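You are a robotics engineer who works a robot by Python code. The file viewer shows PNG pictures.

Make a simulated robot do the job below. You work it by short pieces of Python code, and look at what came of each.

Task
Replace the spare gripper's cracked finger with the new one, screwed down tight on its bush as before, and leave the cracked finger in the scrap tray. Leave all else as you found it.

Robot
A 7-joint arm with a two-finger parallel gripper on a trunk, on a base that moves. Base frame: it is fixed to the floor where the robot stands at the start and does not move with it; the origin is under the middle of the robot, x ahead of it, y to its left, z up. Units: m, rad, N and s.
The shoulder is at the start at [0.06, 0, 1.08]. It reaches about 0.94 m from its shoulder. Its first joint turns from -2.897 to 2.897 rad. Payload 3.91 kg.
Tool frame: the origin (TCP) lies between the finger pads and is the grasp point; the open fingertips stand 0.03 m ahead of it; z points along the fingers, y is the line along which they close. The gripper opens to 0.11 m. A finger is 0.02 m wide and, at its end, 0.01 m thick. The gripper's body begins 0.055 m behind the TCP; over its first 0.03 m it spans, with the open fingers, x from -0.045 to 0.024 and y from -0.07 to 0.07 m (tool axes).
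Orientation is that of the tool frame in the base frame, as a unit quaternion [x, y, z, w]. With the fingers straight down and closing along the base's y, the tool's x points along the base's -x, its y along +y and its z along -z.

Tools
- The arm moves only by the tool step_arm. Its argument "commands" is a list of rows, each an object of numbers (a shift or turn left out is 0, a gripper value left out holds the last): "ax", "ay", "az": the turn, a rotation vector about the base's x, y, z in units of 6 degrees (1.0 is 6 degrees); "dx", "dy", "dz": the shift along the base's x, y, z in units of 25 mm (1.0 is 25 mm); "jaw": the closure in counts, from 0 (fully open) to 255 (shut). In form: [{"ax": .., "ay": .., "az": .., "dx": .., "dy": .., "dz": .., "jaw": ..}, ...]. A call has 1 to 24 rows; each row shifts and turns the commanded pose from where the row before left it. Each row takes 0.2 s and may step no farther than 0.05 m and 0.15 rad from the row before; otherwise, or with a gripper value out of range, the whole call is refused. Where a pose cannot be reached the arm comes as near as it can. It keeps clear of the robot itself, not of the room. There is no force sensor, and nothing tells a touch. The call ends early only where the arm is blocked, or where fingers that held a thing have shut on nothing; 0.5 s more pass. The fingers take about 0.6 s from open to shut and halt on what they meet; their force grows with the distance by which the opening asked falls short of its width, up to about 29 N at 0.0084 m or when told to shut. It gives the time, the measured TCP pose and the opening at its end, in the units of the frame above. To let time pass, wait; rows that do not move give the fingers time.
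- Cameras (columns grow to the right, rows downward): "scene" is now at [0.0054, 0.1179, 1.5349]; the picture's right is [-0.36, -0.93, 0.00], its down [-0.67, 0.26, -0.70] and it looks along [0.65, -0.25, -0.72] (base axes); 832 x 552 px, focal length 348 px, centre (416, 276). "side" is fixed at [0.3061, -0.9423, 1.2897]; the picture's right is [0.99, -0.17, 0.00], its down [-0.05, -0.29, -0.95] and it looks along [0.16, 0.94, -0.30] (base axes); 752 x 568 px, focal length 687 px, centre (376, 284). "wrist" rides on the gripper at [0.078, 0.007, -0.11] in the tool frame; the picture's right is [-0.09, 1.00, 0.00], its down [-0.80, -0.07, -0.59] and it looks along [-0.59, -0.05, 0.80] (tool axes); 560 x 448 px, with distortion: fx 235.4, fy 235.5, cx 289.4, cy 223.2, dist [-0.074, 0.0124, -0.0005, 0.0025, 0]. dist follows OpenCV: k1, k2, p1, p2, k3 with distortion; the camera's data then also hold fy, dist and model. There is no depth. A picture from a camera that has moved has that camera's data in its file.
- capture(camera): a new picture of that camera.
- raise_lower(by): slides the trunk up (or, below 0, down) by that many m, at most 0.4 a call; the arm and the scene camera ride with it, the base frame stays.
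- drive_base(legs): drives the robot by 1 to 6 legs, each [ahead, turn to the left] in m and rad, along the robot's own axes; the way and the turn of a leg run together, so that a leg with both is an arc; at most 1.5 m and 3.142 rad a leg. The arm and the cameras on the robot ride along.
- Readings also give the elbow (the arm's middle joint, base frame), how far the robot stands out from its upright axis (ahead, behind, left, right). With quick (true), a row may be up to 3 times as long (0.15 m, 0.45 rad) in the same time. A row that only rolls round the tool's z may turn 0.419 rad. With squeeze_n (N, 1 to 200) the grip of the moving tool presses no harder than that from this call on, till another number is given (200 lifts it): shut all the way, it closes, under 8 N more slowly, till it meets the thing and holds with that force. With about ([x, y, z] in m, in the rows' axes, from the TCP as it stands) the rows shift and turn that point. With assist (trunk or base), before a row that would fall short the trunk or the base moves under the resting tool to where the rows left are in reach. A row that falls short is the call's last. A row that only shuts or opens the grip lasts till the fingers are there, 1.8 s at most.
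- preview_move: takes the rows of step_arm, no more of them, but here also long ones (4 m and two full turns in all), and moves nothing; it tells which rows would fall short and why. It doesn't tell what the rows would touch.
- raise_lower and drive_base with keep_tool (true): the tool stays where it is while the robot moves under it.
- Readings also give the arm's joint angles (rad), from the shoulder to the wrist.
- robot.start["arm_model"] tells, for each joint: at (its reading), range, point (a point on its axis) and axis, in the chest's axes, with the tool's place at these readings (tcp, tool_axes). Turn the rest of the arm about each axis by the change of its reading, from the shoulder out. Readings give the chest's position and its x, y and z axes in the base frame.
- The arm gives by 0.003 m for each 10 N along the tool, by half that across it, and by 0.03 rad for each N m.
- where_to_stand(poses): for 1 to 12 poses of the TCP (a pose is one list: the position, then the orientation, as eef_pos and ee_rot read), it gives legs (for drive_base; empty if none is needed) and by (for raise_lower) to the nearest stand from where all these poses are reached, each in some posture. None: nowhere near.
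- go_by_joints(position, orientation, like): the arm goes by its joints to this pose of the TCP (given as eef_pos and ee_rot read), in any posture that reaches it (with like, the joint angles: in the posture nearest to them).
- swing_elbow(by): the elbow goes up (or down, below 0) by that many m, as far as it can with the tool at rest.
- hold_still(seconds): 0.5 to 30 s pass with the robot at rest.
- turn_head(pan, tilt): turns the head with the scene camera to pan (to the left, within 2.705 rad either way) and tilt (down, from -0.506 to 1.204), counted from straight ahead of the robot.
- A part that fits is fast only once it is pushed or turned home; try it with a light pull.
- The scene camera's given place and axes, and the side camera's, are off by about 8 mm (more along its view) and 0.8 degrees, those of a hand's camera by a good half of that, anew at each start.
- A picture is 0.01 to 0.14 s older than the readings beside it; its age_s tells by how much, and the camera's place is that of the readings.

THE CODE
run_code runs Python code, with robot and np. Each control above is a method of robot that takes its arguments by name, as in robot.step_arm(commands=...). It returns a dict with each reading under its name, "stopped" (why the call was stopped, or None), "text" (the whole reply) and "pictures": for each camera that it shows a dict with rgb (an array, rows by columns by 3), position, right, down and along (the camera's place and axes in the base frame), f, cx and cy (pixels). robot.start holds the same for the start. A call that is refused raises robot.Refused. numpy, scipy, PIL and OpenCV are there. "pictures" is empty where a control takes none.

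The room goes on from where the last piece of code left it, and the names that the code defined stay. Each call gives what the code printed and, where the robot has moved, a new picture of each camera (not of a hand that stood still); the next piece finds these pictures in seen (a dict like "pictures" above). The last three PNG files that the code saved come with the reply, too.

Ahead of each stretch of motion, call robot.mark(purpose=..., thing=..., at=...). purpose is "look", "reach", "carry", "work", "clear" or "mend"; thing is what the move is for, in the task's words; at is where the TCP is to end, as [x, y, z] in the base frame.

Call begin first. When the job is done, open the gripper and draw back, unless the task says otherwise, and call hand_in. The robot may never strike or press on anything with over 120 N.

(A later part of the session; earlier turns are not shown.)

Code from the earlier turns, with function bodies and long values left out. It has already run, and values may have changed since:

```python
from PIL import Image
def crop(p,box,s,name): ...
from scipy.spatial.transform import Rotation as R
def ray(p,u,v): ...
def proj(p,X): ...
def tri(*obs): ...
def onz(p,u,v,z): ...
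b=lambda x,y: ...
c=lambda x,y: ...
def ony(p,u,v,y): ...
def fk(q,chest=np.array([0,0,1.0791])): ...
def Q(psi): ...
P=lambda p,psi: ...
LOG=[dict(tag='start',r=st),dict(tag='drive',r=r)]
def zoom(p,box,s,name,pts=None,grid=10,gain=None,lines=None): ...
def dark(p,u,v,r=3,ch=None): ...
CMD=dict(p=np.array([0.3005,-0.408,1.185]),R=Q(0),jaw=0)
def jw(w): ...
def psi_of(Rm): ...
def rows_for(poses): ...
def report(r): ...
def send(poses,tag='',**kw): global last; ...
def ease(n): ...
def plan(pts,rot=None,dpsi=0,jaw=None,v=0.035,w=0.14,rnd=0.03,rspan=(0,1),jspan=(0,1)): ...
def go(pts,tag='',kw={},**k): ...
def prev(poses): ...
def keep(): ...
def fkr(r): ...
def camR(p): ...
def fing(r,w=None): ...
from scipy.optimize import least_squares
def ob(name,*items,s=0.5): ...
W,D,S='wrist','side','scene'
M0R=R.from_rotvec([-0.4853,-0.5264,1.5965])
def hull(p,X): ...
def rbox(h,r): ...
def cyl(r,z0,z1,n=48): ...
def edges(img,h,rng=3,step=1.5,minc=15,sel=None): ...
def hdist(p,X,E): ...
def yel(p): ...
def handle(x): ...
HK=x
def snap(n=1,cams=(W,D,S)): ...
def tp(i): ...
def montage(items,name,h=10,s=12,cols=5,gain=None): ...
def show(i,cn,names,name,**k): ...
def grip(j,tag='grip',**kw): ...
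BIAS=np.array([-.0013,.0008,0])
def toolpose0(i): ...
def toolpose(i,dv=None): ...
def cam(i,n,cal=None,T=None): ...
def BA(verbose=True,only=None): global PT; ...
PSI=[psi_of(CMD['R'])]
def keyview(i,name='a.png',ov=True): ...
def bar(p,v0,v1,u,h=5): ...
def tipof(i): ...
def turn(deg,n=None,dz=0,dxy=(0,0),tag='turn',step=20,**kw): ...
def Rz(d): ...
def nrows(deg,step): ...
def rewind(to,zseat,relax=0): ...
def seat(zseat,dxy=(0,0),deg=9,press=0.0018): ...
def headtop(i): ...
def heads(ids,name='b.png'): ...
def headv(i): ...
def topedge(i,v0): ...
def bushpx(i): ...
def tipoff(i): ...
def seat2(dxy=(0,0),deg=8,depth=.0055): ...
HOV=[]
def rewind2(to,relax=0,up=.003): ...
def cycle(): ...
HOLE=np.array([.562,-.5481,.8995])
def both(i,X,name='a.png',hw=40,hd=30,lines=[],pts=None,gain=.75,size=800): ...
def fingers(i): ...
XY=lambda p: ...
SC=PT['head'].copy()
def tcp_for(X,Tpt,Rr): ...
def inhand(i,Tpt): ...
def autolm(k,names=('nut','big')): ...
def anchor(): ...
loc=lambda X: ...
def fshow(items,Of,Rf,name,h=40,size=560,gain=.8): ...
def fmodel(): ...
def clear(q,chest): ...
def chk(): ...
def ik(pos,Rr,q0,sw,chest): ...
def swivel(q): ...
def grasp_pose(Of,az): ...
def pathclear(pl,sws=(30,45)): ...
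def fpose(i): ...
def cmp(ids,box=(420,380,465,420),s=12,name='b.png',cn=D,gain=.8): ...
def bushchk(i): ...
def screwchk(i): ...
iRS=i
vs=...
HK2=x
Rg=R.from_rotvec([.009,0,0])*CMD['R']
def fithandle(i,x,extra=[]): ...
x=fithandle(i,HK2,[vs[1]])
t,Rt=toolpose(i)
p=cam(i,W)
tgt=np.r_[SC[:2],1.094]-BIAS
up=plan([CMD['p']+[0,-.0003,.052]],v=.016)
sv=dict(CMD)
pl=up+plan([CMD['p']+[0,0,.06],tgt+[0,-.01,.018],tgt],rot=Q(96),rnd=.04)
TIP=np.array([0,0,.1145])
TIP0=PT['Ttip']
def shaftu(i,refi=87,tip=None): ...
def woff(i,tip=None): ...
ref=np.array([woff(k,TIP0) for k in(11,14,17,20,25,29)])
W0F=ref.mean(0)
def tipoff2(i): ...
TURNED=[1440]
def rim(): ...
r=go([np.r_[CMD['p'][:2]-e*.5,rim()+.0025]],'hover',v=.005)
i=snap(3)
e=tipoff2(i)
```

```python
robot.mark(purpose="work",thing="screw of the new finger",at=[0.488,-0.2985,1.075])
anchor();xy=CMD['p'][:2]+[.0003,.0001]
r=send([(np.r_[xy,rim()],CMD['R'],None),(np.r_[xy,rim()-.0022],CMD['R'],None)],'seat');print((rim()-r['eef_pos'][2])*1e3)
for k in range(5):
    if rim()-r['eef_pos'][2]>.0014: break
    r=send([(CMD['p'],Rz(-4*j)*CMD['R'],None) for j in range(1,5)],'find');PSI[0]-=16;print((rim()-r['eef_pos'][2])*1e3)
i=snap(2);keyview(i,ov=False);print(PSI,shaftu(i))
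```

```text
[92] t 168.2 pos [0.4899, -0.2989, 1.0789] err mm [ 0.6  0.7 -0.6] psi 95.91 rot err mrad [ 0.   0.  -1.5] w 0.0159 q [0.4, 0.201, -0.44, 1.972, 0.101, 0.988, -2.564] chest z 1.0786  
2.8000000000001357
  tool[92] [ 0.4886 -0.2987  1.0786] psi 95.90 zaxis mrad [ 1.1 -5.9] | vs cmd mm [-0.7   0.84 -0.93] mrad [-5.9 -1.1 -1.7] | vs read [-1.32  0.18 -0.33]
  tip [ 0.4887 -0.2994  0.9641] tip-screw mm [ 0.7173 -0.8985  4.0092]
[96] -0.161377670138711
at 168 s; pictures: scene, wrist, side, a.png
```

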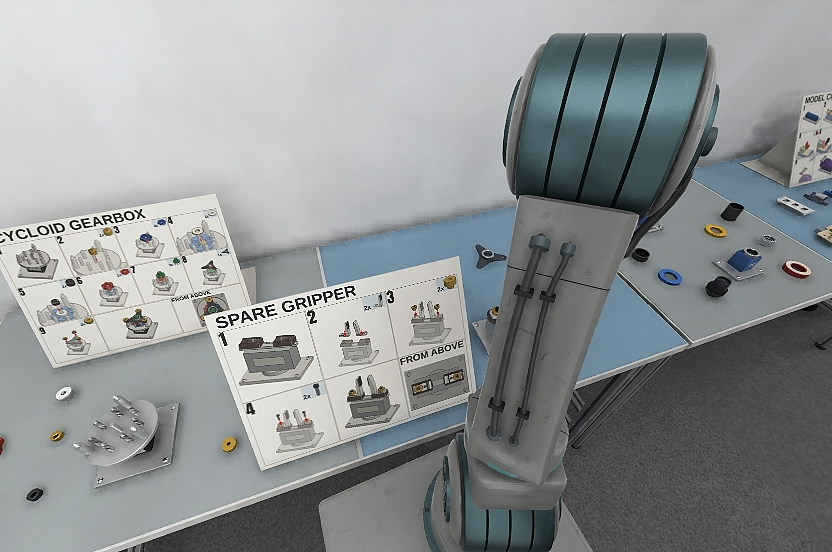

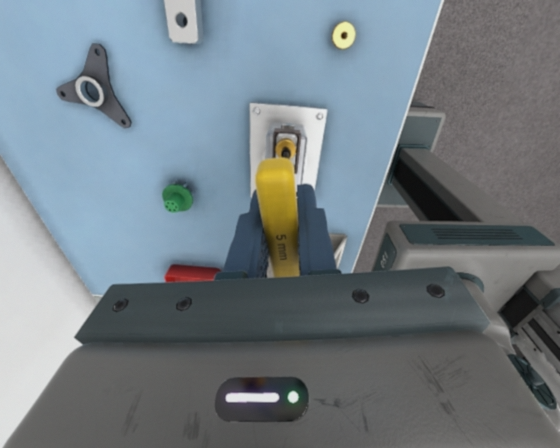

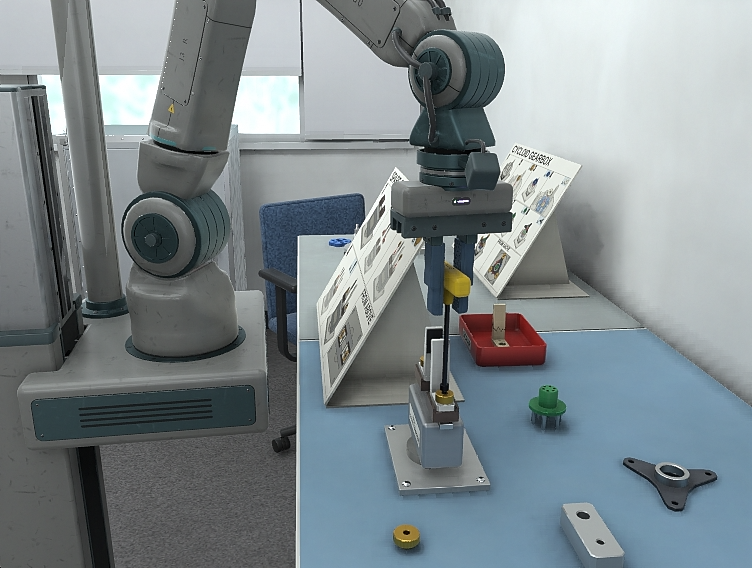

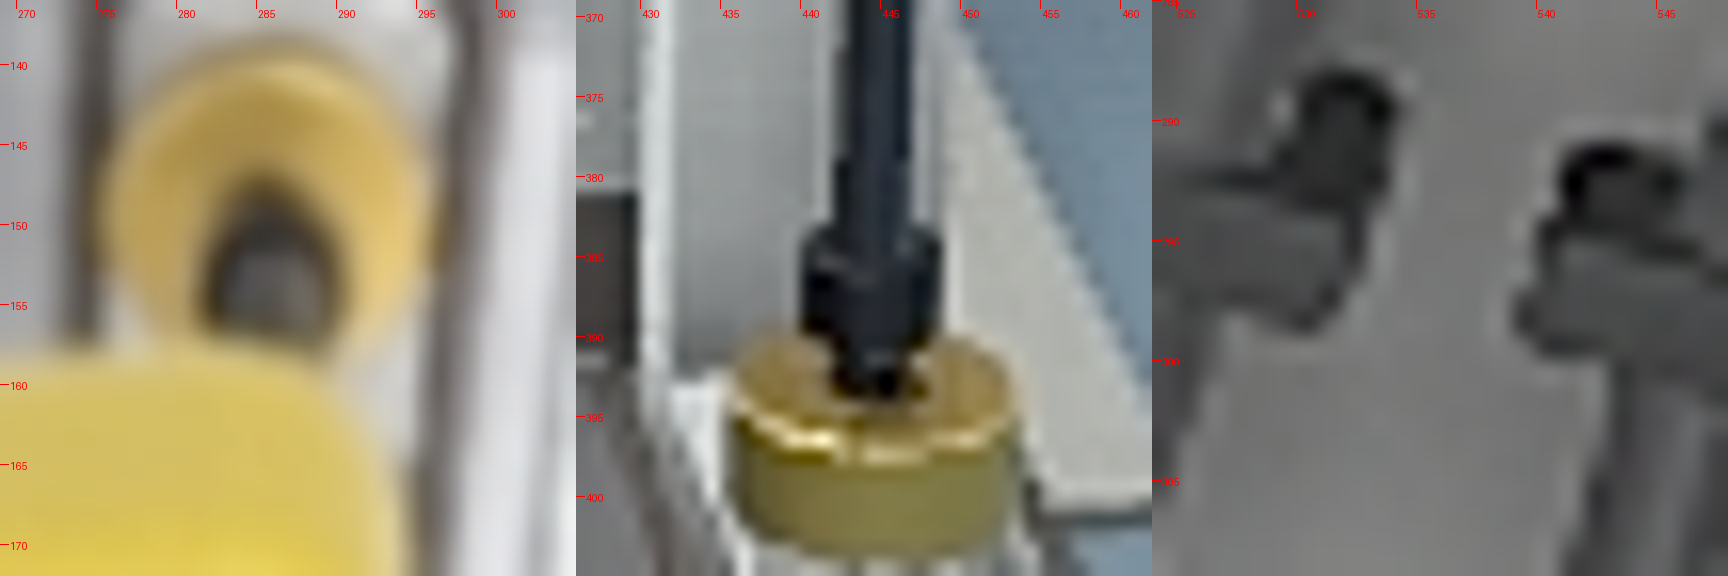

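```python
def stroke(to,z0=None,step=23.5):
    p=CMD['p'].copy();R0=CMD['R'];deg=to-PSI[0]
    if z0 is not None:p[2]=z0
    ps=[(p+[0,0,deg/360*.001*f],Rz(deg*f)*R0,None) for f in ease(nrows(deg,step))]
    PSI[0]=to;return send(ps,'stroke')
r=stroke(-210,rim()-.0048,step=20);TURNED.append(TURNED[-1]-300)
i=snap(3);E2=[92,i];heads([20,25,92,i]);keyview(i,ov=False);print([float(headv(k)[0]) for k in E2],(rim()-r['eef_pos'][2])*1e3)
```

```text
[93] t 172.3 pos [0.4885, -0.299, 1.0772] err mm [-0.8  0.6  1.1] psi 149.87 rot err mrad [-3.  -3.3 -2.2] w 0.0159 q [-0.312, 0.682, -1.524, 1.977, 0.737, 1.227, 2.176] chest z 1.0787  
  tool[93] [ 0.4875 -0.2981  1.0776] psi 149.74 zaxis mrad [ 6.5 -3. ] | vs cmd mm [-1.79  1.42  1.58] mrad [-3.  -6.5 -4.5] | vs read [-1.02  0.86  0.43]
  tip [ 0.4882 -0.2985  0.9631] tip-screw mm [0.2489 0.02   3.0677]
[387.53, 388.29] 3.666666666666929
at 172 s; pictures: scene, wrist, side, b.png, a.png
```

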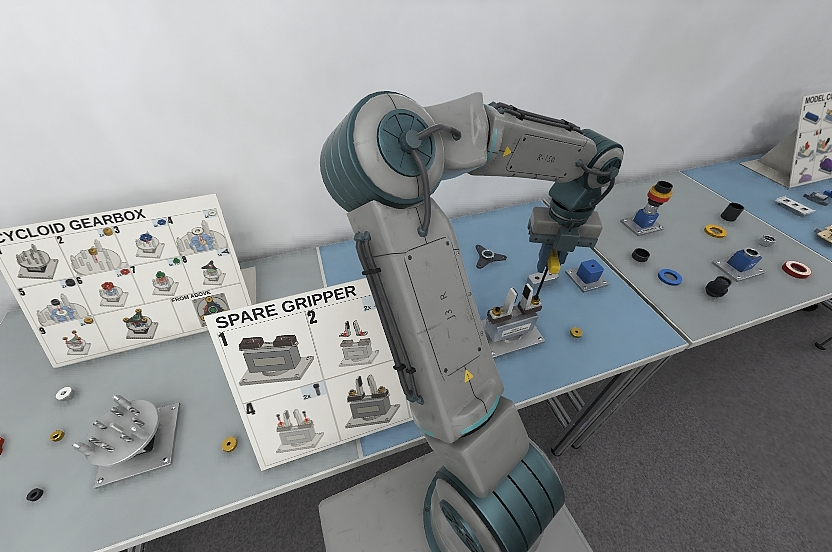

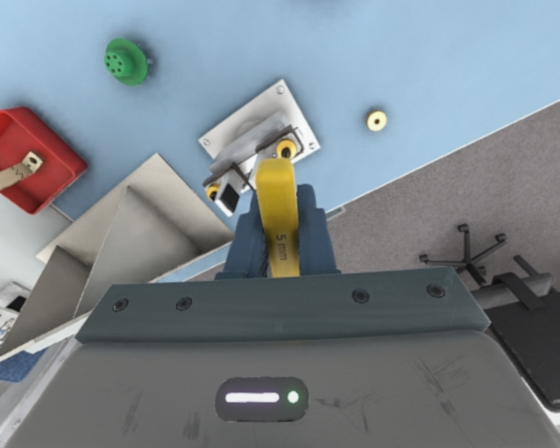

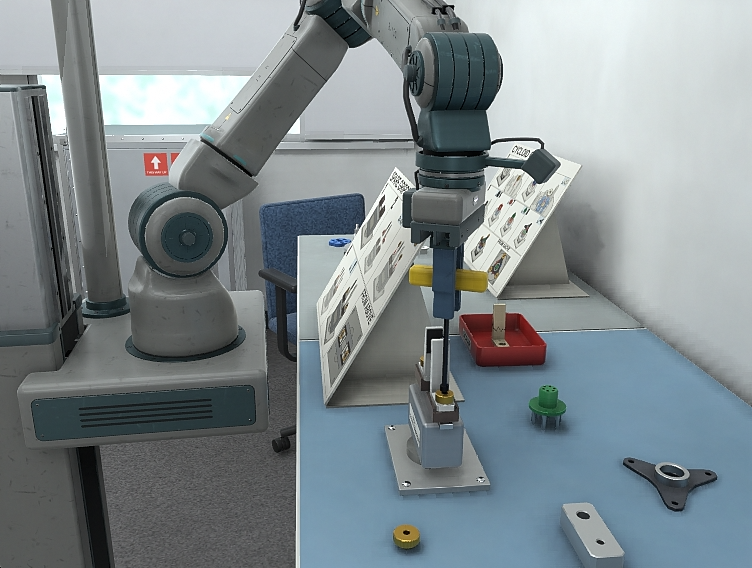

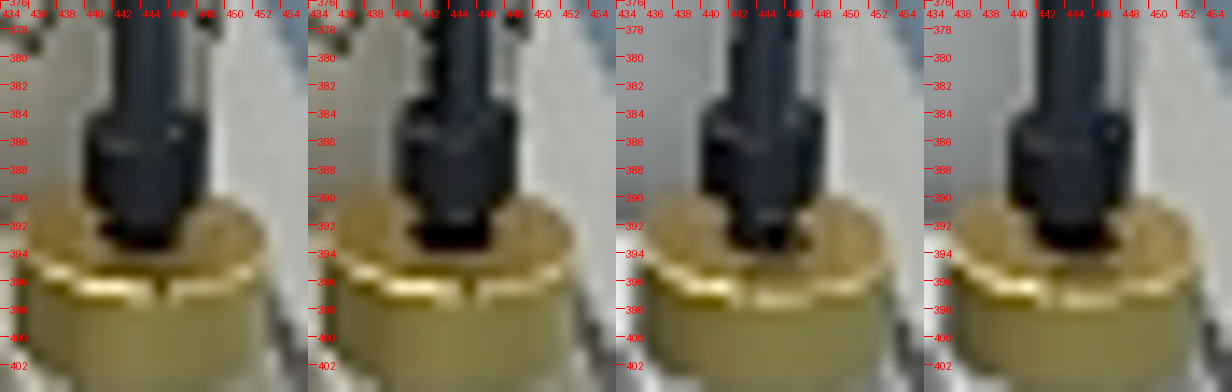

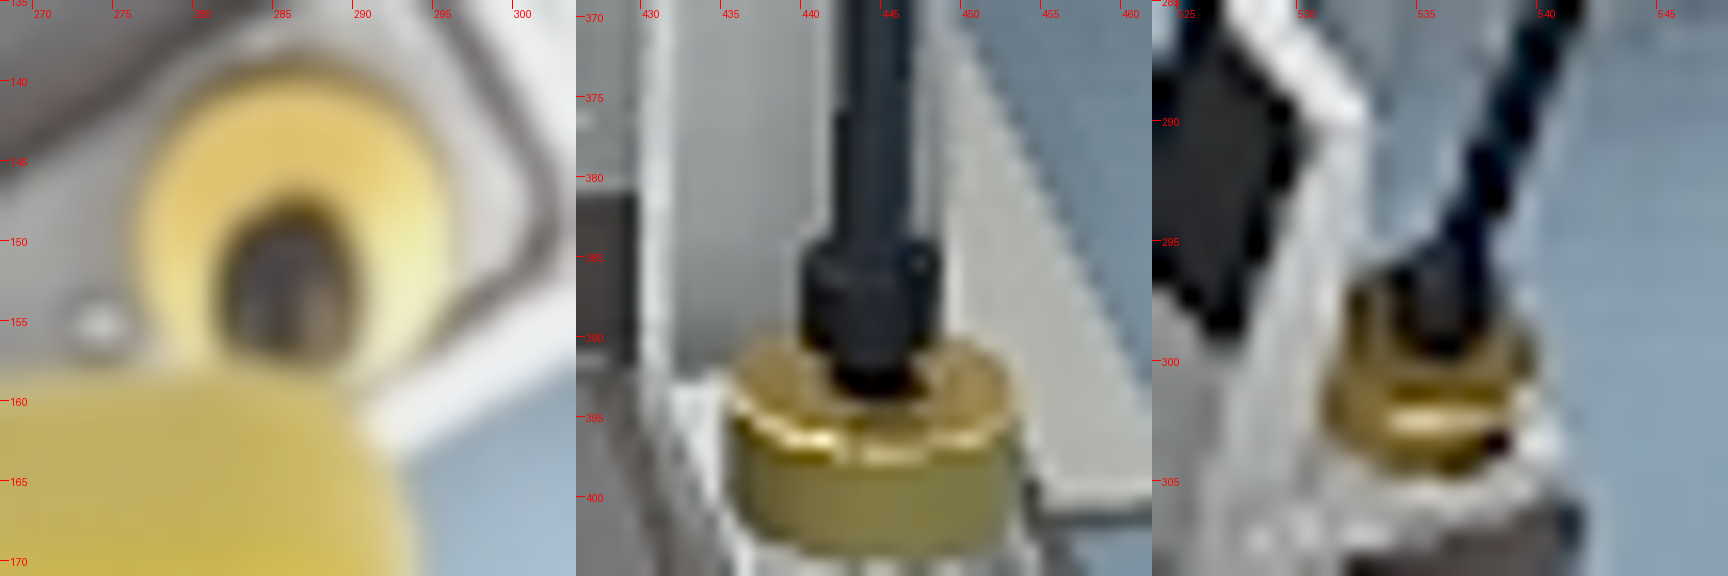

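```python
print(tipoff2(92));W0F=.5*(W0F+woff(92))
def rewind3(to=94):
    p=CMD['p'].copy();zs=last['eef_pos'][2];p1=np.r_[p[:2],rim()+.0035];R1=Rz(2)*CMD['R'];deg=to-PSI[0]-2
    ps=[(np.r_[p[:2],zs],R1,None),(p1,R1,None),(p1,R1,None)]+[(p1,Rz(deg*f)*R1,None) for f in ease(nrows(deg,23.5))]
    PSI[0]=to;send(ps,'rewind');i=snap(3);anchor();HOV.append(i);return i
def seat3(e):
    xy=CMD['p'][:2]-e
    r=send([(np.r_[xy,rim()+.001],CMD['R'],None),(np.r_[xy,rim()-.0008],CMD['R'],None),(np.r_[xy,rim()-.0027],CMD['R'],None)],'seat');d=rim()-r['eef_pos'][2]
    if d<.0014:
        r=send([(CMD['p'],Rz(-3*j)*CMD['R'],None) for j in range(1,5)],'find');PSI[0]-=12;d=rim()-r['eef_pos'][2]
    print('  depth',d*1e3);return d
def cycle3(to=-210):
    i=rewind3();e=tipoff2(i);assert np.linalg.norm(e)<.0035
    if seat3(e*.8)>=.0014:
        r=stroke(to,rim()-.0048);TURNED.append(TURNED[-1]+to-90);print('  end depth',(rim()-r['eef_pos'][2])*1e3)
    i=snap(3);E2.append(i);heads(E2[-4:-1]+[HOV[-1],i]);print([float(headv(k)[0]) for k in E2],TURNED)
cycle3()
```

```text
wrist [-0.2235  0.367 ] side -0.28 -> [-0.2054  0.367 ] pose [ 0.7173 -0.8985  4.0092]
[-0.0002  0.0004]
[94] t 176.4 pos [0.4878, -0.2997, 1.0843] err mm [-1.5 -0.1 -0.1] psi 93.81 rot err mrad [ 1.3  4.3 -3.3] w 0.0159 q [0.354, 0.202, -0.496, 1.96, 0.112, 1.007, -2.541] chest z 1.0786  
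  tool[94] [ 0.4869 -0.2994  1.0838] psi 93.78 zaxis mrad [-1.4 -1.5] | vs cmd mm [-2.38  0.18 -0.53] mrad [-1.5  1.4 -3.8] | vs read [-0.91  0.31 -0.46]
  wrist [-1.6554 -0.8206] side -1.1 -> [-1.5212 -0.8206] pose [-1.2445 -1.0476  9.2807]
[95] t 177.2 pos [0.4889, -0.298, 1.0788] err mm [-0.5  1.5  0.6] psi 93.56 rot err mrad [-0.2  5.7 -7.6] w 0.0159 q [0.351, 0.209, -0.492, 1.97, 0.112, 0.991, -2.532] chest z 1.0786  
  depth 2.066666666666883
[96] t 180.7 pos [0.4906, -0.2988, 1.0777] err mm [1.2 0.7 2.5] psi 150.20 rot err mrad [-4.8  5.4  3.6] w 0.0159 q [-0.312, 0.71, -1.534, 1.97, 0.752, 1.246, 2.159] chest z 1.0816  
  end depth 2.3333333333332984
  tool[96] [ 0.4895 -0.2982  1.0772] psi 150.08 zaxis mrad [-0.8 -2.3] | vs cmd mm [0.14 1.29 2.  ] mrad [-2.3  0.8  1.5] | vs read [-1.05  0.56 -0.48]
[387.53, 388.29, 389.01] [1440, 1140, 840]
at 181 s; pictures: scene, wrist, side, b.png
```

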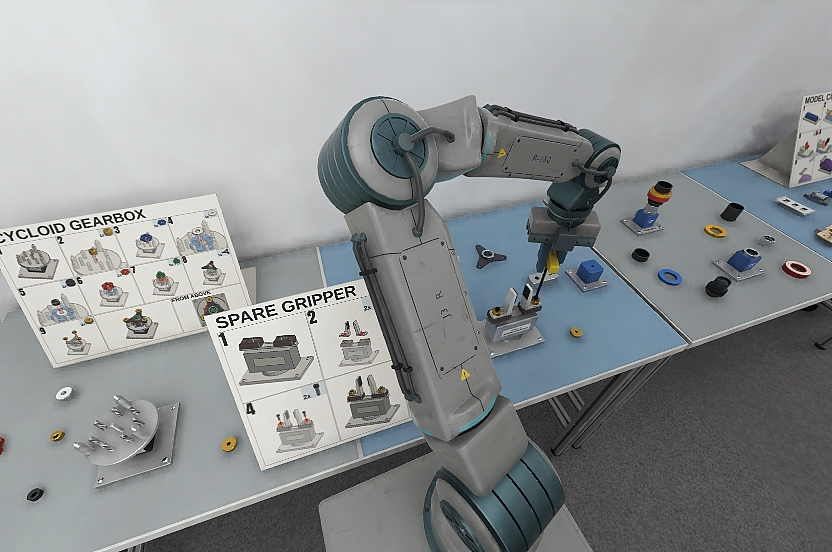

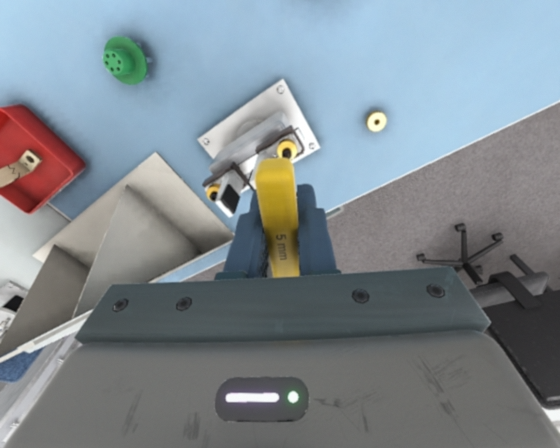

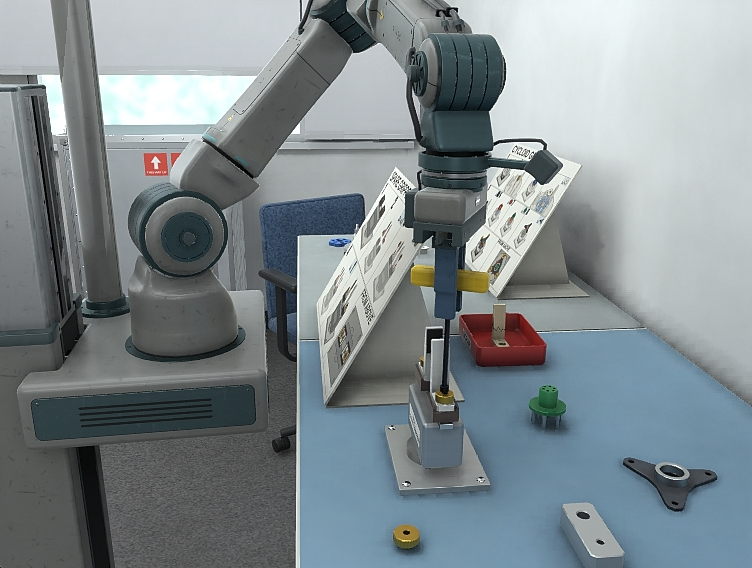

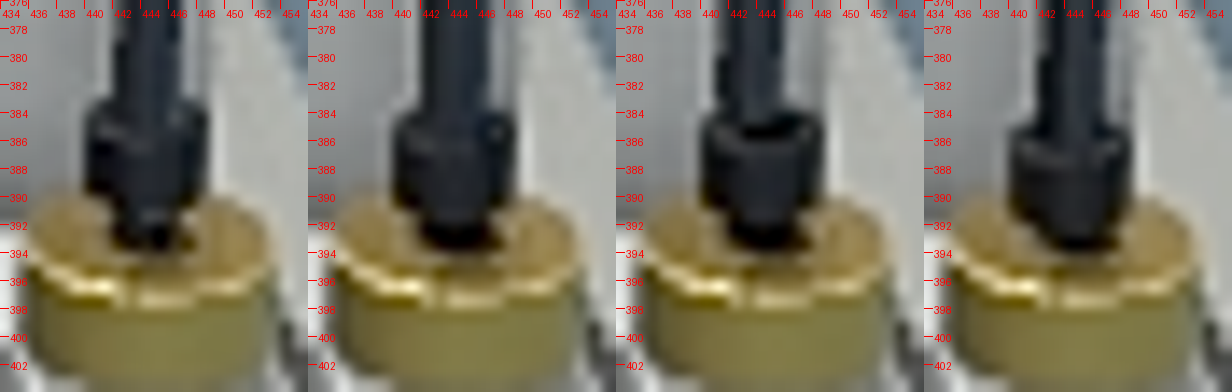

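```python
cycle3()
```

```text
[97] t 184.7 pos [0.4893, -0.2983, 1.0837] err mm [-0.1  1.2  0.2] psi 93.89 rot err mrad [-0.1  2.8 -1.9] w 0.0159 q [0.367, 0.202, -0.473, 1.963, 0.106, 1.002, -2.529] chest z 1.0817  
  tool[97] [ 0.4892 -0.2977  1.0834] psi 93.78 zaxis mrad [-1.2 -2.4] | vs cmd mm [-0.25  1.84 -0.18] mrad [-2.4  1.2 -3.8] | vs read [-0.14  0.61 -0.35]
  wrist [0.7555 0.7903] side 0.17 -> [0.5802 0.7903] pose [1.0421 0.5424 8.7942]
[98] t 185.4 pos [0.4909, -0.2989, 1.0802] err mm [0.9 0.2 2.9] psi 93.89 rot err mrad [ 1.3  4.3 -1.9] w 0.0159 q [0.37, 0.206, -0.473, 1.967, 0.11, 0.997, -2.534] chest z 1.0818  
[99] t 186.8 pos [0.4889, -0.2993, 1.0775] err mm [-1.1 -0.2  0.2] psi 81.65 rot err mrad [-3.  -2.6 -6.1] w 0.0159 q [0.351, 0.209, -0.497, 1.977, 0.119, 0.979, -2.334] chest z 1.0815  
  depth 2.5333333333334984
[100] t 190.2 pos [0.4881, -0.2998, 1.075] err mm [-1.9 -0.7  0.6] psi 150.09 rot err mrad [ 0.9 -4.4  1.6] w 0.0159 q [-0.305, 0.737, -1.555, 1.976, 0.787, 1.265, 2.126] chest z 1.0817  
  end depth 4.200000000000204
  tool[100] [ 0.4874 -0.2992  1.0761] psi 150.08 zaxis mrad [6.5 1.4] | vs cmd mm [-2.55 -0.12  1.7 ] mrad [ 1.4 -6.5  1.5] | vs read [-0.65  0.56  1.12]
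[387.53, 388.29, 389.01, 389.44] [1440, 1140, 840, 540]
at 190 s; pictures: scene, wrist, side, b.png
```

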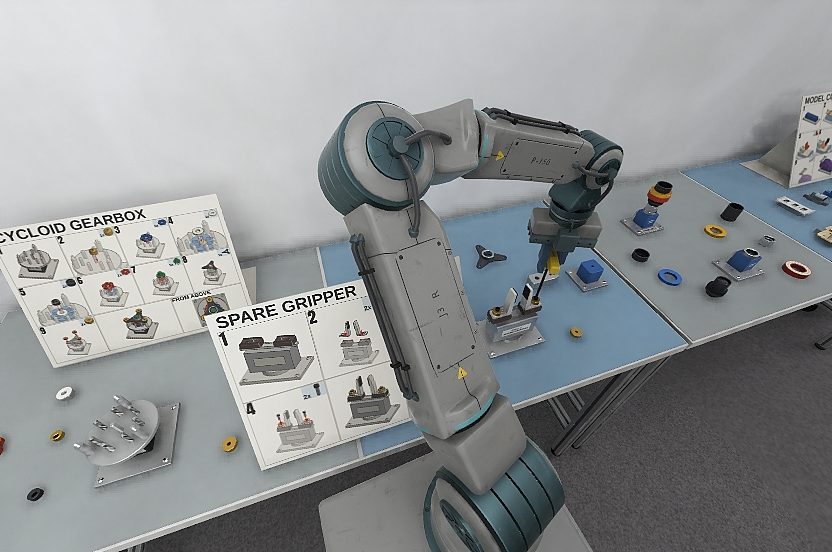

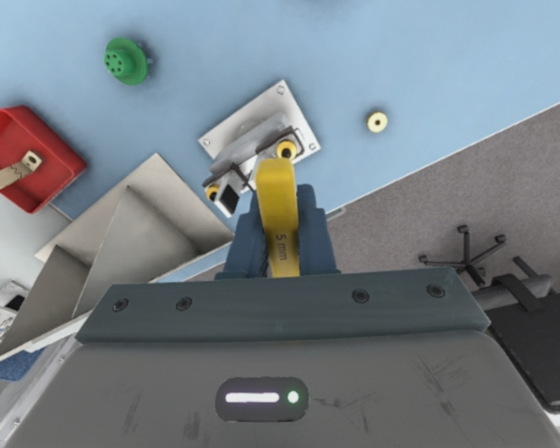

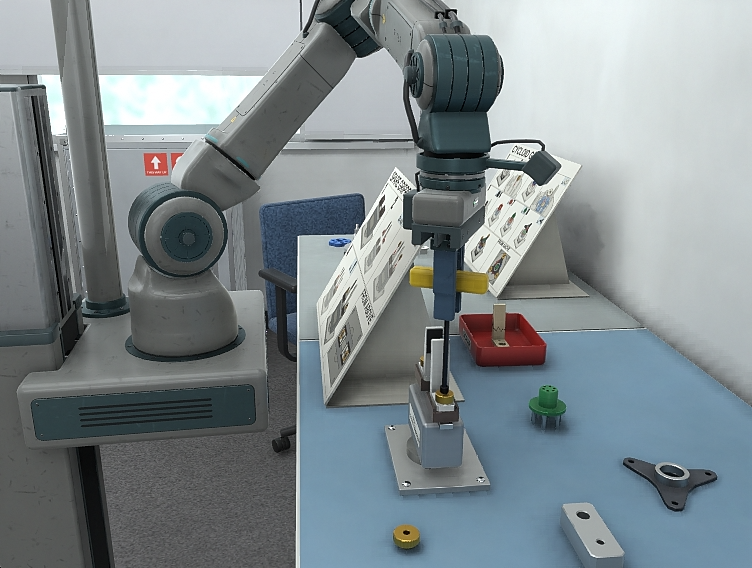

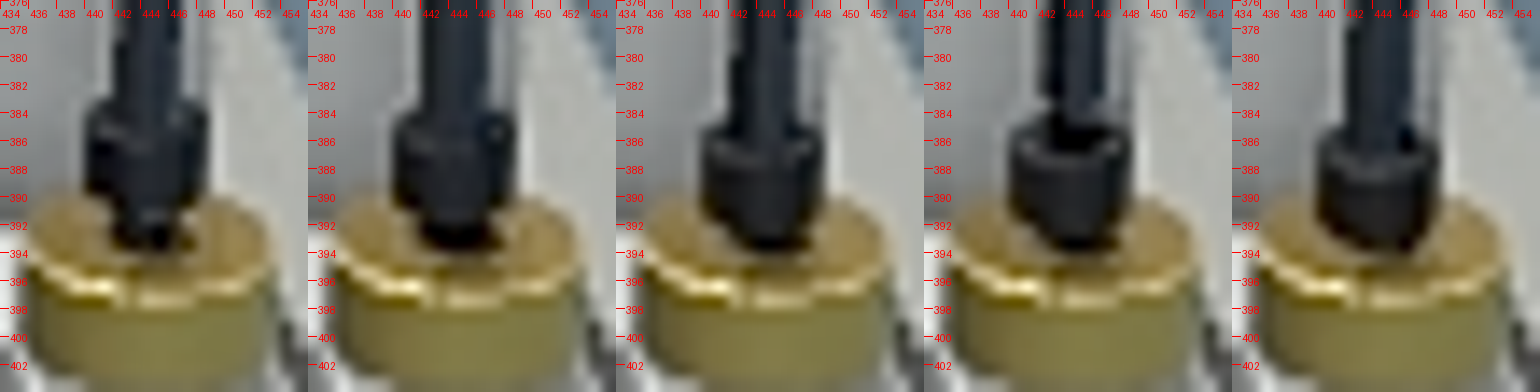

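```python
cycle3();print(topedge(HOV[-1],385))
```

```text
[101] t 194.3 pos [0.4879, -0.2989, 1.0813] err mm [-2.1  0.2 -1.4] psi 93.81 rot err mrad [-1.5  1.4 -3.3] w 0.0159 q [0.337, 0.204, -0.511, 1.967, 0.117, 1.002, -2.545] chest z 1.0813  
  tool[101] [ 0.4876 -0.2979  1.0819] psi 93.93 zaxis mrad [-0.2 -1.5] | vs cmd mm [-2.38  1.24 -0.81] mrad [-1.5  0.2 -1.3] | vs read [-0.29  1.02  0.59]
  wrist [-1.0974  0.6243] side -1.37 -> [-1.1697  0.6243] pose [-0.3872  0.4527  7.3312]
[102] t 195.3 pos [0.489, -0.299, 1.0777] err mm [-0.8  0.2  1.2] psi 93.81 rot err mrad [-4.4  4.1 -3.3] w 0.0159 q [0.337, 0.213, -0.51, 1.974, 0.117, 0.984, -2.539] chest z 1.0813  
  depth 1.5000000000000568
[103] t 198.9 pos [0.4909, -0.2998, 1.0739] err mm [ 1.1 -0.6  0.3] psi 149.62 rot err mrad [ 2.3 -6.8 -6.6] w 0.0159 q [-0.304, 0.771, -1.578, 1.972, 0.817, 1.293, 2.108] chest z 1.0813  
  end depth 4.466666666666619
  tool[103] [ 0.4889 -0.2989  1.0749] psi 149.56 zaxis mrad [7.5 3.3] | vs cmd mm [-0.98  0.24  1.38] mrad [ 3.3 -7.5 -7.7] | vs read [-2.03  0.86  1.04]
[387.53, 388.29, 389.01, 389.44, 390.25] [1440, 1140, 840, 540, 240]
(array([384.53, 387.64, 379.01, 391.67, 384.63, 384.93, 385.31]), np.float64(385.39))
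at 199 s; pictures: scene, wrist, side, b.png
```

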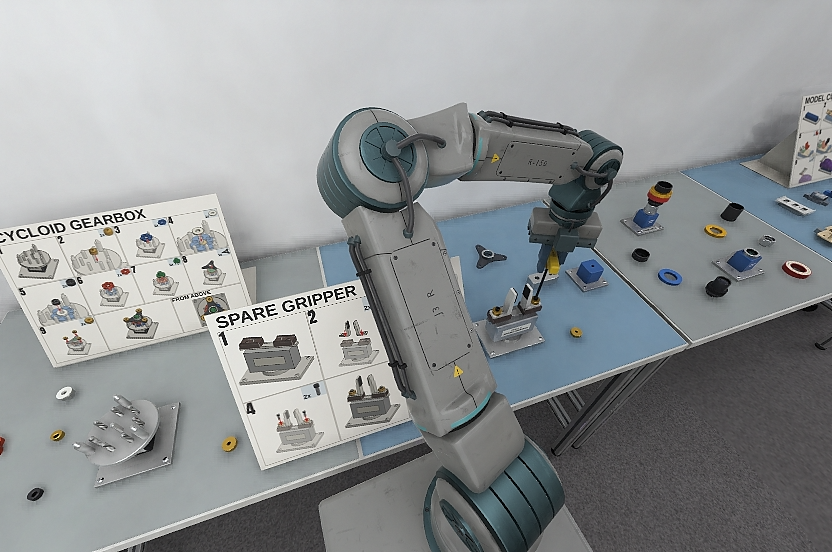

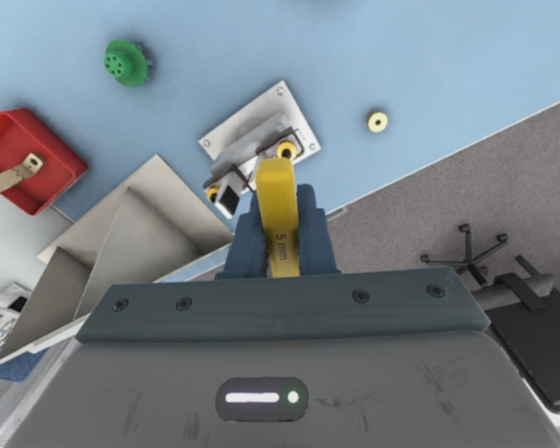

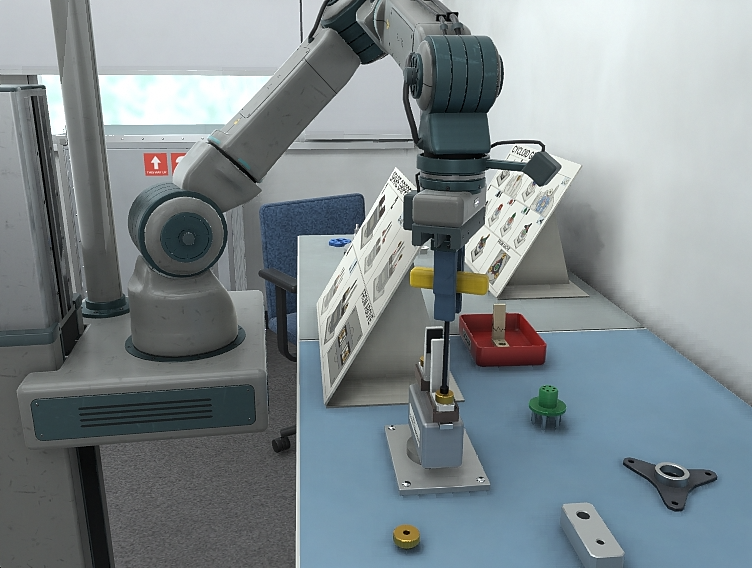

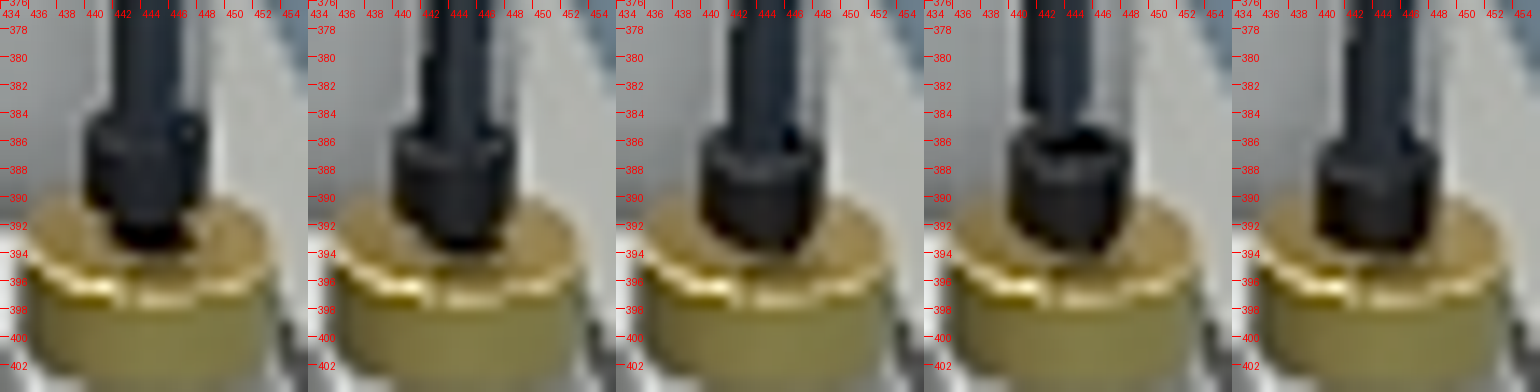

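```python
def hand_u(p):
    Y=yel(p)[164:182,235:320];w=np.clip((Y/np.percentile(Y,90)-.3)/.4,0,1);return float((w*(np.arange(235,320)+.5)).sum()/w.sum())
print([round(hand_u(LOG[k]['pic'][W]),2) for k in(90,92,93,96,100,103)])
i=rewind3();e=tipoff2(i);U0=hand_u(LOG[i]['pic'][W]);assert np.linalg.norm(e)<.0035
def feel():
    w=robot.capture(camera='wrist')['pictures'][W];Rt=R.from_matrix(camR(w))*M0R.inv()
    lag=(Rt*CMD['R'].inv()).as_rotvec()[2]*1e3;du=hand_u(w)-U0
    print('   psi',PSI[0],'lag mrad %.1f'%lag,'handle du %.2f'%du,'width',last['width'],'z',last['eef_pos'][2]);return lag,du
if seat3(e*.8)>=.0014:
    r=stroke(40,rim()-.0055,step=12);lag,du=feel()
    while PSI[0]>-200 and lag<13 and abs(du)<1.2 and last['width']<.0163:
        r=stroke(PSI[0]-14,step=7);lag,du=feel()
i=snap(3);heads([5,10,HOV[-1],i]);print(headv(i))
```

```text
[275.44, 275.48, 275.12, 275.03, 275.11, 275.12]
[104] t 202.9 pos [0.4904, -0.2991, 1.0809] err mm [ 0.6  0.1 -1. ] psi 93.97 rot err mrad [ 0.   0.  -0.5] w 0.0159 q [0.361, 0.208, -0.482, 1.962, 0.113, 0.998, -2.539] chest z 1.0813  
  tool[104] [ 0.49   -0.2987  1.0812] psi 93.88 zaxis mrad [ 2.7 -1.4] | vs cmd mm [ 0.1   0.5  -0.62] mrad [-1.4 -2.7 -2.1] | vs read [-0.45  0.42  0.35]
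  wrist [1.8339 0.1323] side 1.38 -> [1.6522 0.1323] pose [ 2.2775 -0.329   6.6886]
[105] t 203.7 pos [0.4885, -0.3001, 1.0767] err mm [-1.4 -0.5  1. ] psi 93.81 rot err mrad [-4.  -7.2 -3.3] w 0.0159 q [0.367, 0.204, -0.483, 1.979, 0.119, 0.977, -2.548] chest z 1.0813  
  depth 1.6666666666667052
[106] t 205.7 pos [0.4896, -0.2996, 1.0758] err mm [-0.3 -0.   3.1] psi 39.73 rot err mrad [ 1.9  0.7 -4.7] w 0.0159 q [0.211, 0.236, -0.667, 1.974, 0.175, 0.991, -1.658] chest z 1.0795  
   psi 40 lag mrad -4.7 handle du -0.09 width 0.0159 z 1.0758
[107] t 206.4 pos [0.4892, -0.2997, 1.0758] err mm [-0.7 -0.1  3.1] psi 25.88 rot err mrad [ 4.3 -1.  -2.1] w 0.0159 q [0.185, 0.241, -0.7, 1.974, 0.19, 0.993, -1.431] chest z 1.0795  
   psi 26 lag mrad -1.6 handle du -0.29 width 0.0159 z 1.0758
[108] t 207.1 pos [0.4897, -0.2995, 1.0757] err mm [-0.2  0.1  3.1] psi 12.05 rot err mrad [6.  0.6 0.8] w 0.0159 q [0.152, 0.25, -0.737, 1.972, 0.201, 0.998, -1.196] chest z 1.0795  
   psi 12 lag mrad -2.8 handle du -0.35 width 0.0159 z 1.0757
[109] t 207.9 pos [0.4895, -0.2993, 1.0757] err mm [-0.4  0.3  3.1] psi -2.18 rot err mrad [ 4.  -0.1 -3.1] w 0.0159 q [0.12, 0.257, -0.775, 1.972, 0.215, 0.998, -0.963] chest z 1.0795  
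   psi -2 lag mrad -3.2 handle du -0.39 width 0.0159 z 1.0757
[110] t 208.6 pos [0.4893, -0.2994, 1.0757] err mm [-0.6  0.2  3.1] psi -16.33 rot err mrad [ 5.9 -0.8 -5.7] w 0.0159 q [0.066, 0.272, -0.846, 1.974, 0.248, 1.004, -0.75] chest z 1.08  
   psi -16 lag mrad -3.9 handle du -0.38 width 0.0159 z 1.0757
[111] t 209.4 pos [0.49, -0.2991, 1.0756] err mm [0.1 0.5 3.1] psi -30.13 rot err mrad [ 5.4  4.8 -2.2] w 0.0159 q [0.03, 0.286, -0.89, 1.97, 0.264, 1.011, -0.52] chest z 1.08  
   psi -30 lag mrad -5.0 handle du -0.45 width 0.0159 z 1.0756
[112] t 210.1 pos [0.4898, -0.2991, 1.0756] err mm [-0.1  0.5  3.1] psi -43.94 rot err mrad [7.1 1.5 1. ] w 0.0159 q [-0.002, 0.298, -0.934, 1.972, 0.288, 1.016, -0.3] chest z 1.08  
   psi -44 lag mrad -1.7 handle du -0.59 width 0.0159 z 1.0756
[113] t 210.8 pos [0.4887, -0.2978, 1.0751] err mm [-1.2  1.8  2.7] psi -58.15 rot err mrad [ 4.5 -0.2 -2.7] w 0.0159 q [-0.061, 0.323, -1.011, 1.974, 0.323, 1.021, -0.087] chest z 1.0789  
   psi -58 lag mrad -1.4 handle du -0.60 width 0.0159 z 1.0751
[114] t 211.5 pos [0.4884, -0.2983, 1.0751] err mm [-1.5  1.3  2.7] psi -72.18 rot err mrad [10.4 -2.6 -3.2] w 0.0159 q [-0.091, 0.342, -1.059, 1.974, 0.358, 1.031, 0.122] chest z 1.0789  
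   psi -72 lag mrad -2.9 handle du -1.36 width 0.0159 z 1.0751
  tool[114] [ 0.4868 -0.2979  1.075 ] psi -72.17 zaxis mrad [-1.3 12.9] | vs cmd mm [-3.09  1.7   2.64] mrad [12.9  1.4 -2.9] | vs read [-1.56  0.42 -0.05]
(np.float64(390.48), np.float64(7.45))
at 212 s; pictures: scene, wrist, side, b.png
```

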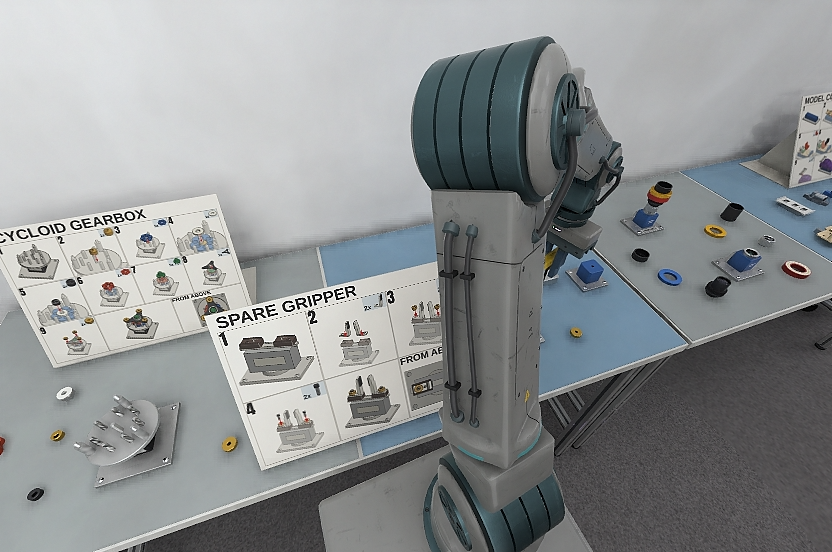

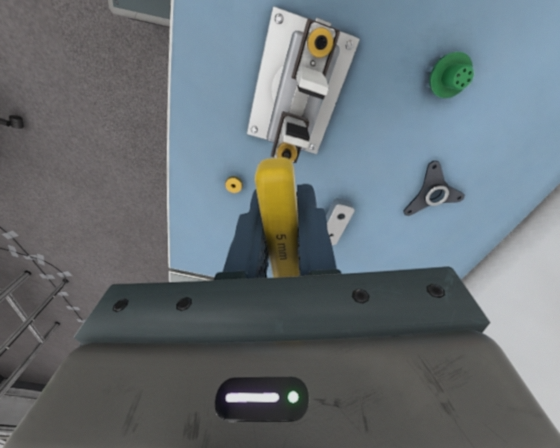

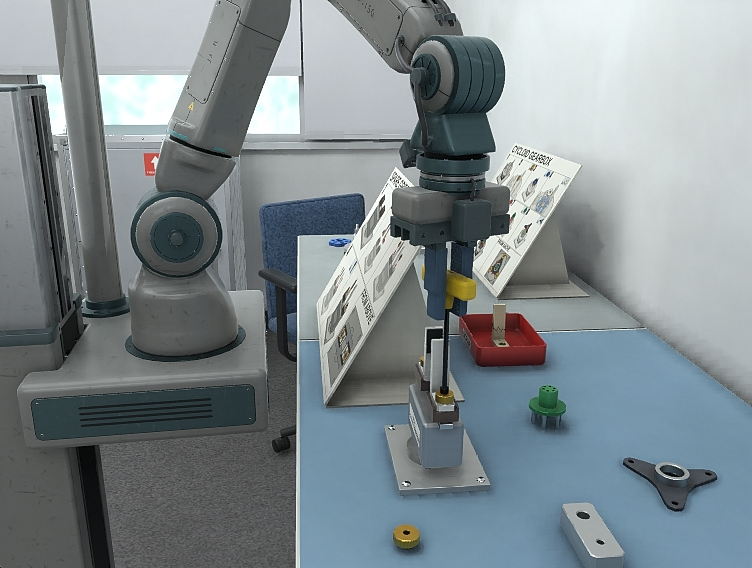

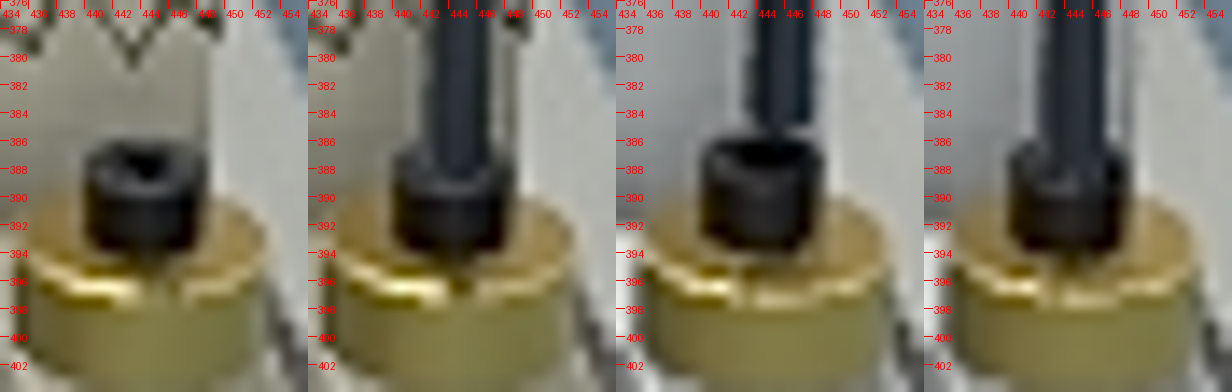

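```python
import inspect
robot.mark(purpose="work",thing="screw of the new finger",at=[0.4885,-0.2985,1.075])
for k in range(11):
    stroke(PSI[0]-12,step=8)
    lag,du=feel()
    if lag>8 or abs(du)>3 or last['width']>0.0164: break
i=snap(3);print(i,headv(i),topedge(i,386));heads([5,i])
Image.fromarray(LOG[i]['pic'][W]['rgb']).resize((1120,896)).save('a.png')
```

```text
[115] t 212.3 pos [0.4887, -0.298, 1.0751] err mm [-1.2  1.6  2.7] psi -83.92 rot err mrad [ 7.1 -1.   1.3] w 0.0159 q [-0.122, 0.361, -1.105, 1.976, 0.384, 1.038, 0.302] chest z 1.079  
   psi -84 lag mrad 1.8 handle du -0.59 width 0.0159 z 1.0751
[116] t 213.0 pos [0.4891, -0.2981, 1.075] err mm [-0.8  1.5  2.7] psi -95.91 rot err mrad [ 8.5 -0.4  1.5] w 0.0159 q [-0.152, 0.387, -1.152, 1.972, 0.415, 1.052, 0.485] chest z 1.0789  
   psi -96 lag mrad -0.6 handle du -0.61 width 0.0159 z 1.075
[117] t 213.7 pos [0.4889, -0.2981, 1.075] err mm [-1.   1.5  2.7] psi -107.98 rot err mrad [ 7.9 -4.1  0.4] w 0.0159 q [-0.194, 0.422, -1.22, 1.974, 0.464, 1.068, 0.646] chest z 1.0785  
   psi -108 lag mrad 0.1 handle du -0.63 width 0.0159 z 1.075
[118] t 214.6 pos [0.4888, -0.2981, 1.075] err mm [-1.1  1.5  2.7] psi -120.25 rot err mrad [ 8.5 -6.7 -4.4] w 0.0159 q [-0.22, 0.454, -1.269, 1.976, 0.504, 1.084, 0.824] chest z 1.0786  
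   psi -120 lag mrad -3.0 handle du -0.67 width 0.0159 z 1.075
[119] t 215.4 pos [0.4892, -0.2999, 1.0748] err mm [-0.7 -0.3  2.6] psi -131.99 rot err mrad [ 8.7 -4.9  0.1] w 0.0159 q [-0.239, 0.489, -1.314, 1.976, 0.545, 1.103, 0.99] chest z 1.0785  
   psi -132 lag mrad 0.3 handle du -0.69 width 0.0159 z 1.0748
[120] t 216.2 pos [0.4883, -0.2998, 1.0753] err mm [-1.6 -0.2  3.1] psi -143.75 rot err mrad [ 6.3 -0.   4.4] w 0.0159 q [-0.258, 0.531, -1.358, 1.97, 0.585, 1.129, 1.161] chest z 1.0786  
   psi -144 lag mrad 3.0 handle du -0.61 width 0.0159 z 1.0753
[121] t 217.2 pos [0.488, -0.2996, 1.0753] err mm [-1.9 -0.   3.1] psi -156.10 rot err mrad [ 6.7 -2.7 -1.7] w 0.0159 q [-0.281, 0.579, -1.417, 1.976, 0.639, 1.157, 1.323] chest z 1.0785  
   psi -156 lag mrad -1.7 handle du -0.65 width 0.0159 z 1.0753
[122] t 218.1 pos [0.488, -0.2994, 1.0752] err mm [-1.9  0.2  3.1] psi -167.94 rot err mrad [ 0.2 -2.   1. ] w 0.0159 q [-0.297, 0.623, -1.461, 1.979, 0.682, 1.18, 1.491] chest z 1.0784  
   psi -168 lag mrad 0.7 handle du -0.73 width 0.0159 z 1.0752
[123] t 218.8 pos [0.4893, -0.2986, 1.075] err mm [-0.6  1.   2.9] psi -179.66 rot err mrad [-4. -2.  6.] w 0.0159 q [-0.307, 0.667, -1.501, 1.981, 0.724, 1.208, 1.658] chest z 1.0785  
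   psi -180 lag mrad 4.1 handle du -0.61 width 0.0159 z 1.075
[124] t 219.5 pos [0.4893, -0.2988, 1.075] err mm [-0.6  0.8  2.9] psi 168.07 rot err mrad [-0.4 -4.   1.2] w 0.0159 q [-0.309, 0.712, -1.536, 1.979, 0.764, 1.241, 1.833] chest z 1.0785  
   psi -192 lag mrad 1.2 handle du -0.54 width 0.0159 z 1.075
[125] t 220.2 pos [0.4892, -0.2991, 1.0749] err mm [-0.7  0.5  2.9] psi 156.35 rot err mrad [ 1.1 -4.3  6. ] w 0.0159 q [-0.307, 0.766, -1.574, 1.979, 0.812, 1.283, 1.993] chest z 1.079  
   psi -204 lag mrad 7.4 handle du -0.52 width 0.0159 z 1.0749
  tool[125] [ 0.4878 -0.2985  1.0747] psi 156.42 zaxis mrad [ 5.5 -0.6] | vs cmd mm [-2.12  1.06  2.61] mrad [-0.6 -5.5  7.4] | vs read [-1.39  0.57 -0.25]
125 (np.float64(390.52), np.float64(6.65)) (array([386.59, 402.79, 435.48, 405.66, 379.61, 401.49, 387.06]), np.float64(399.81))
at 220 s; pictures: scene, wrist, side, b.png, a.png
```

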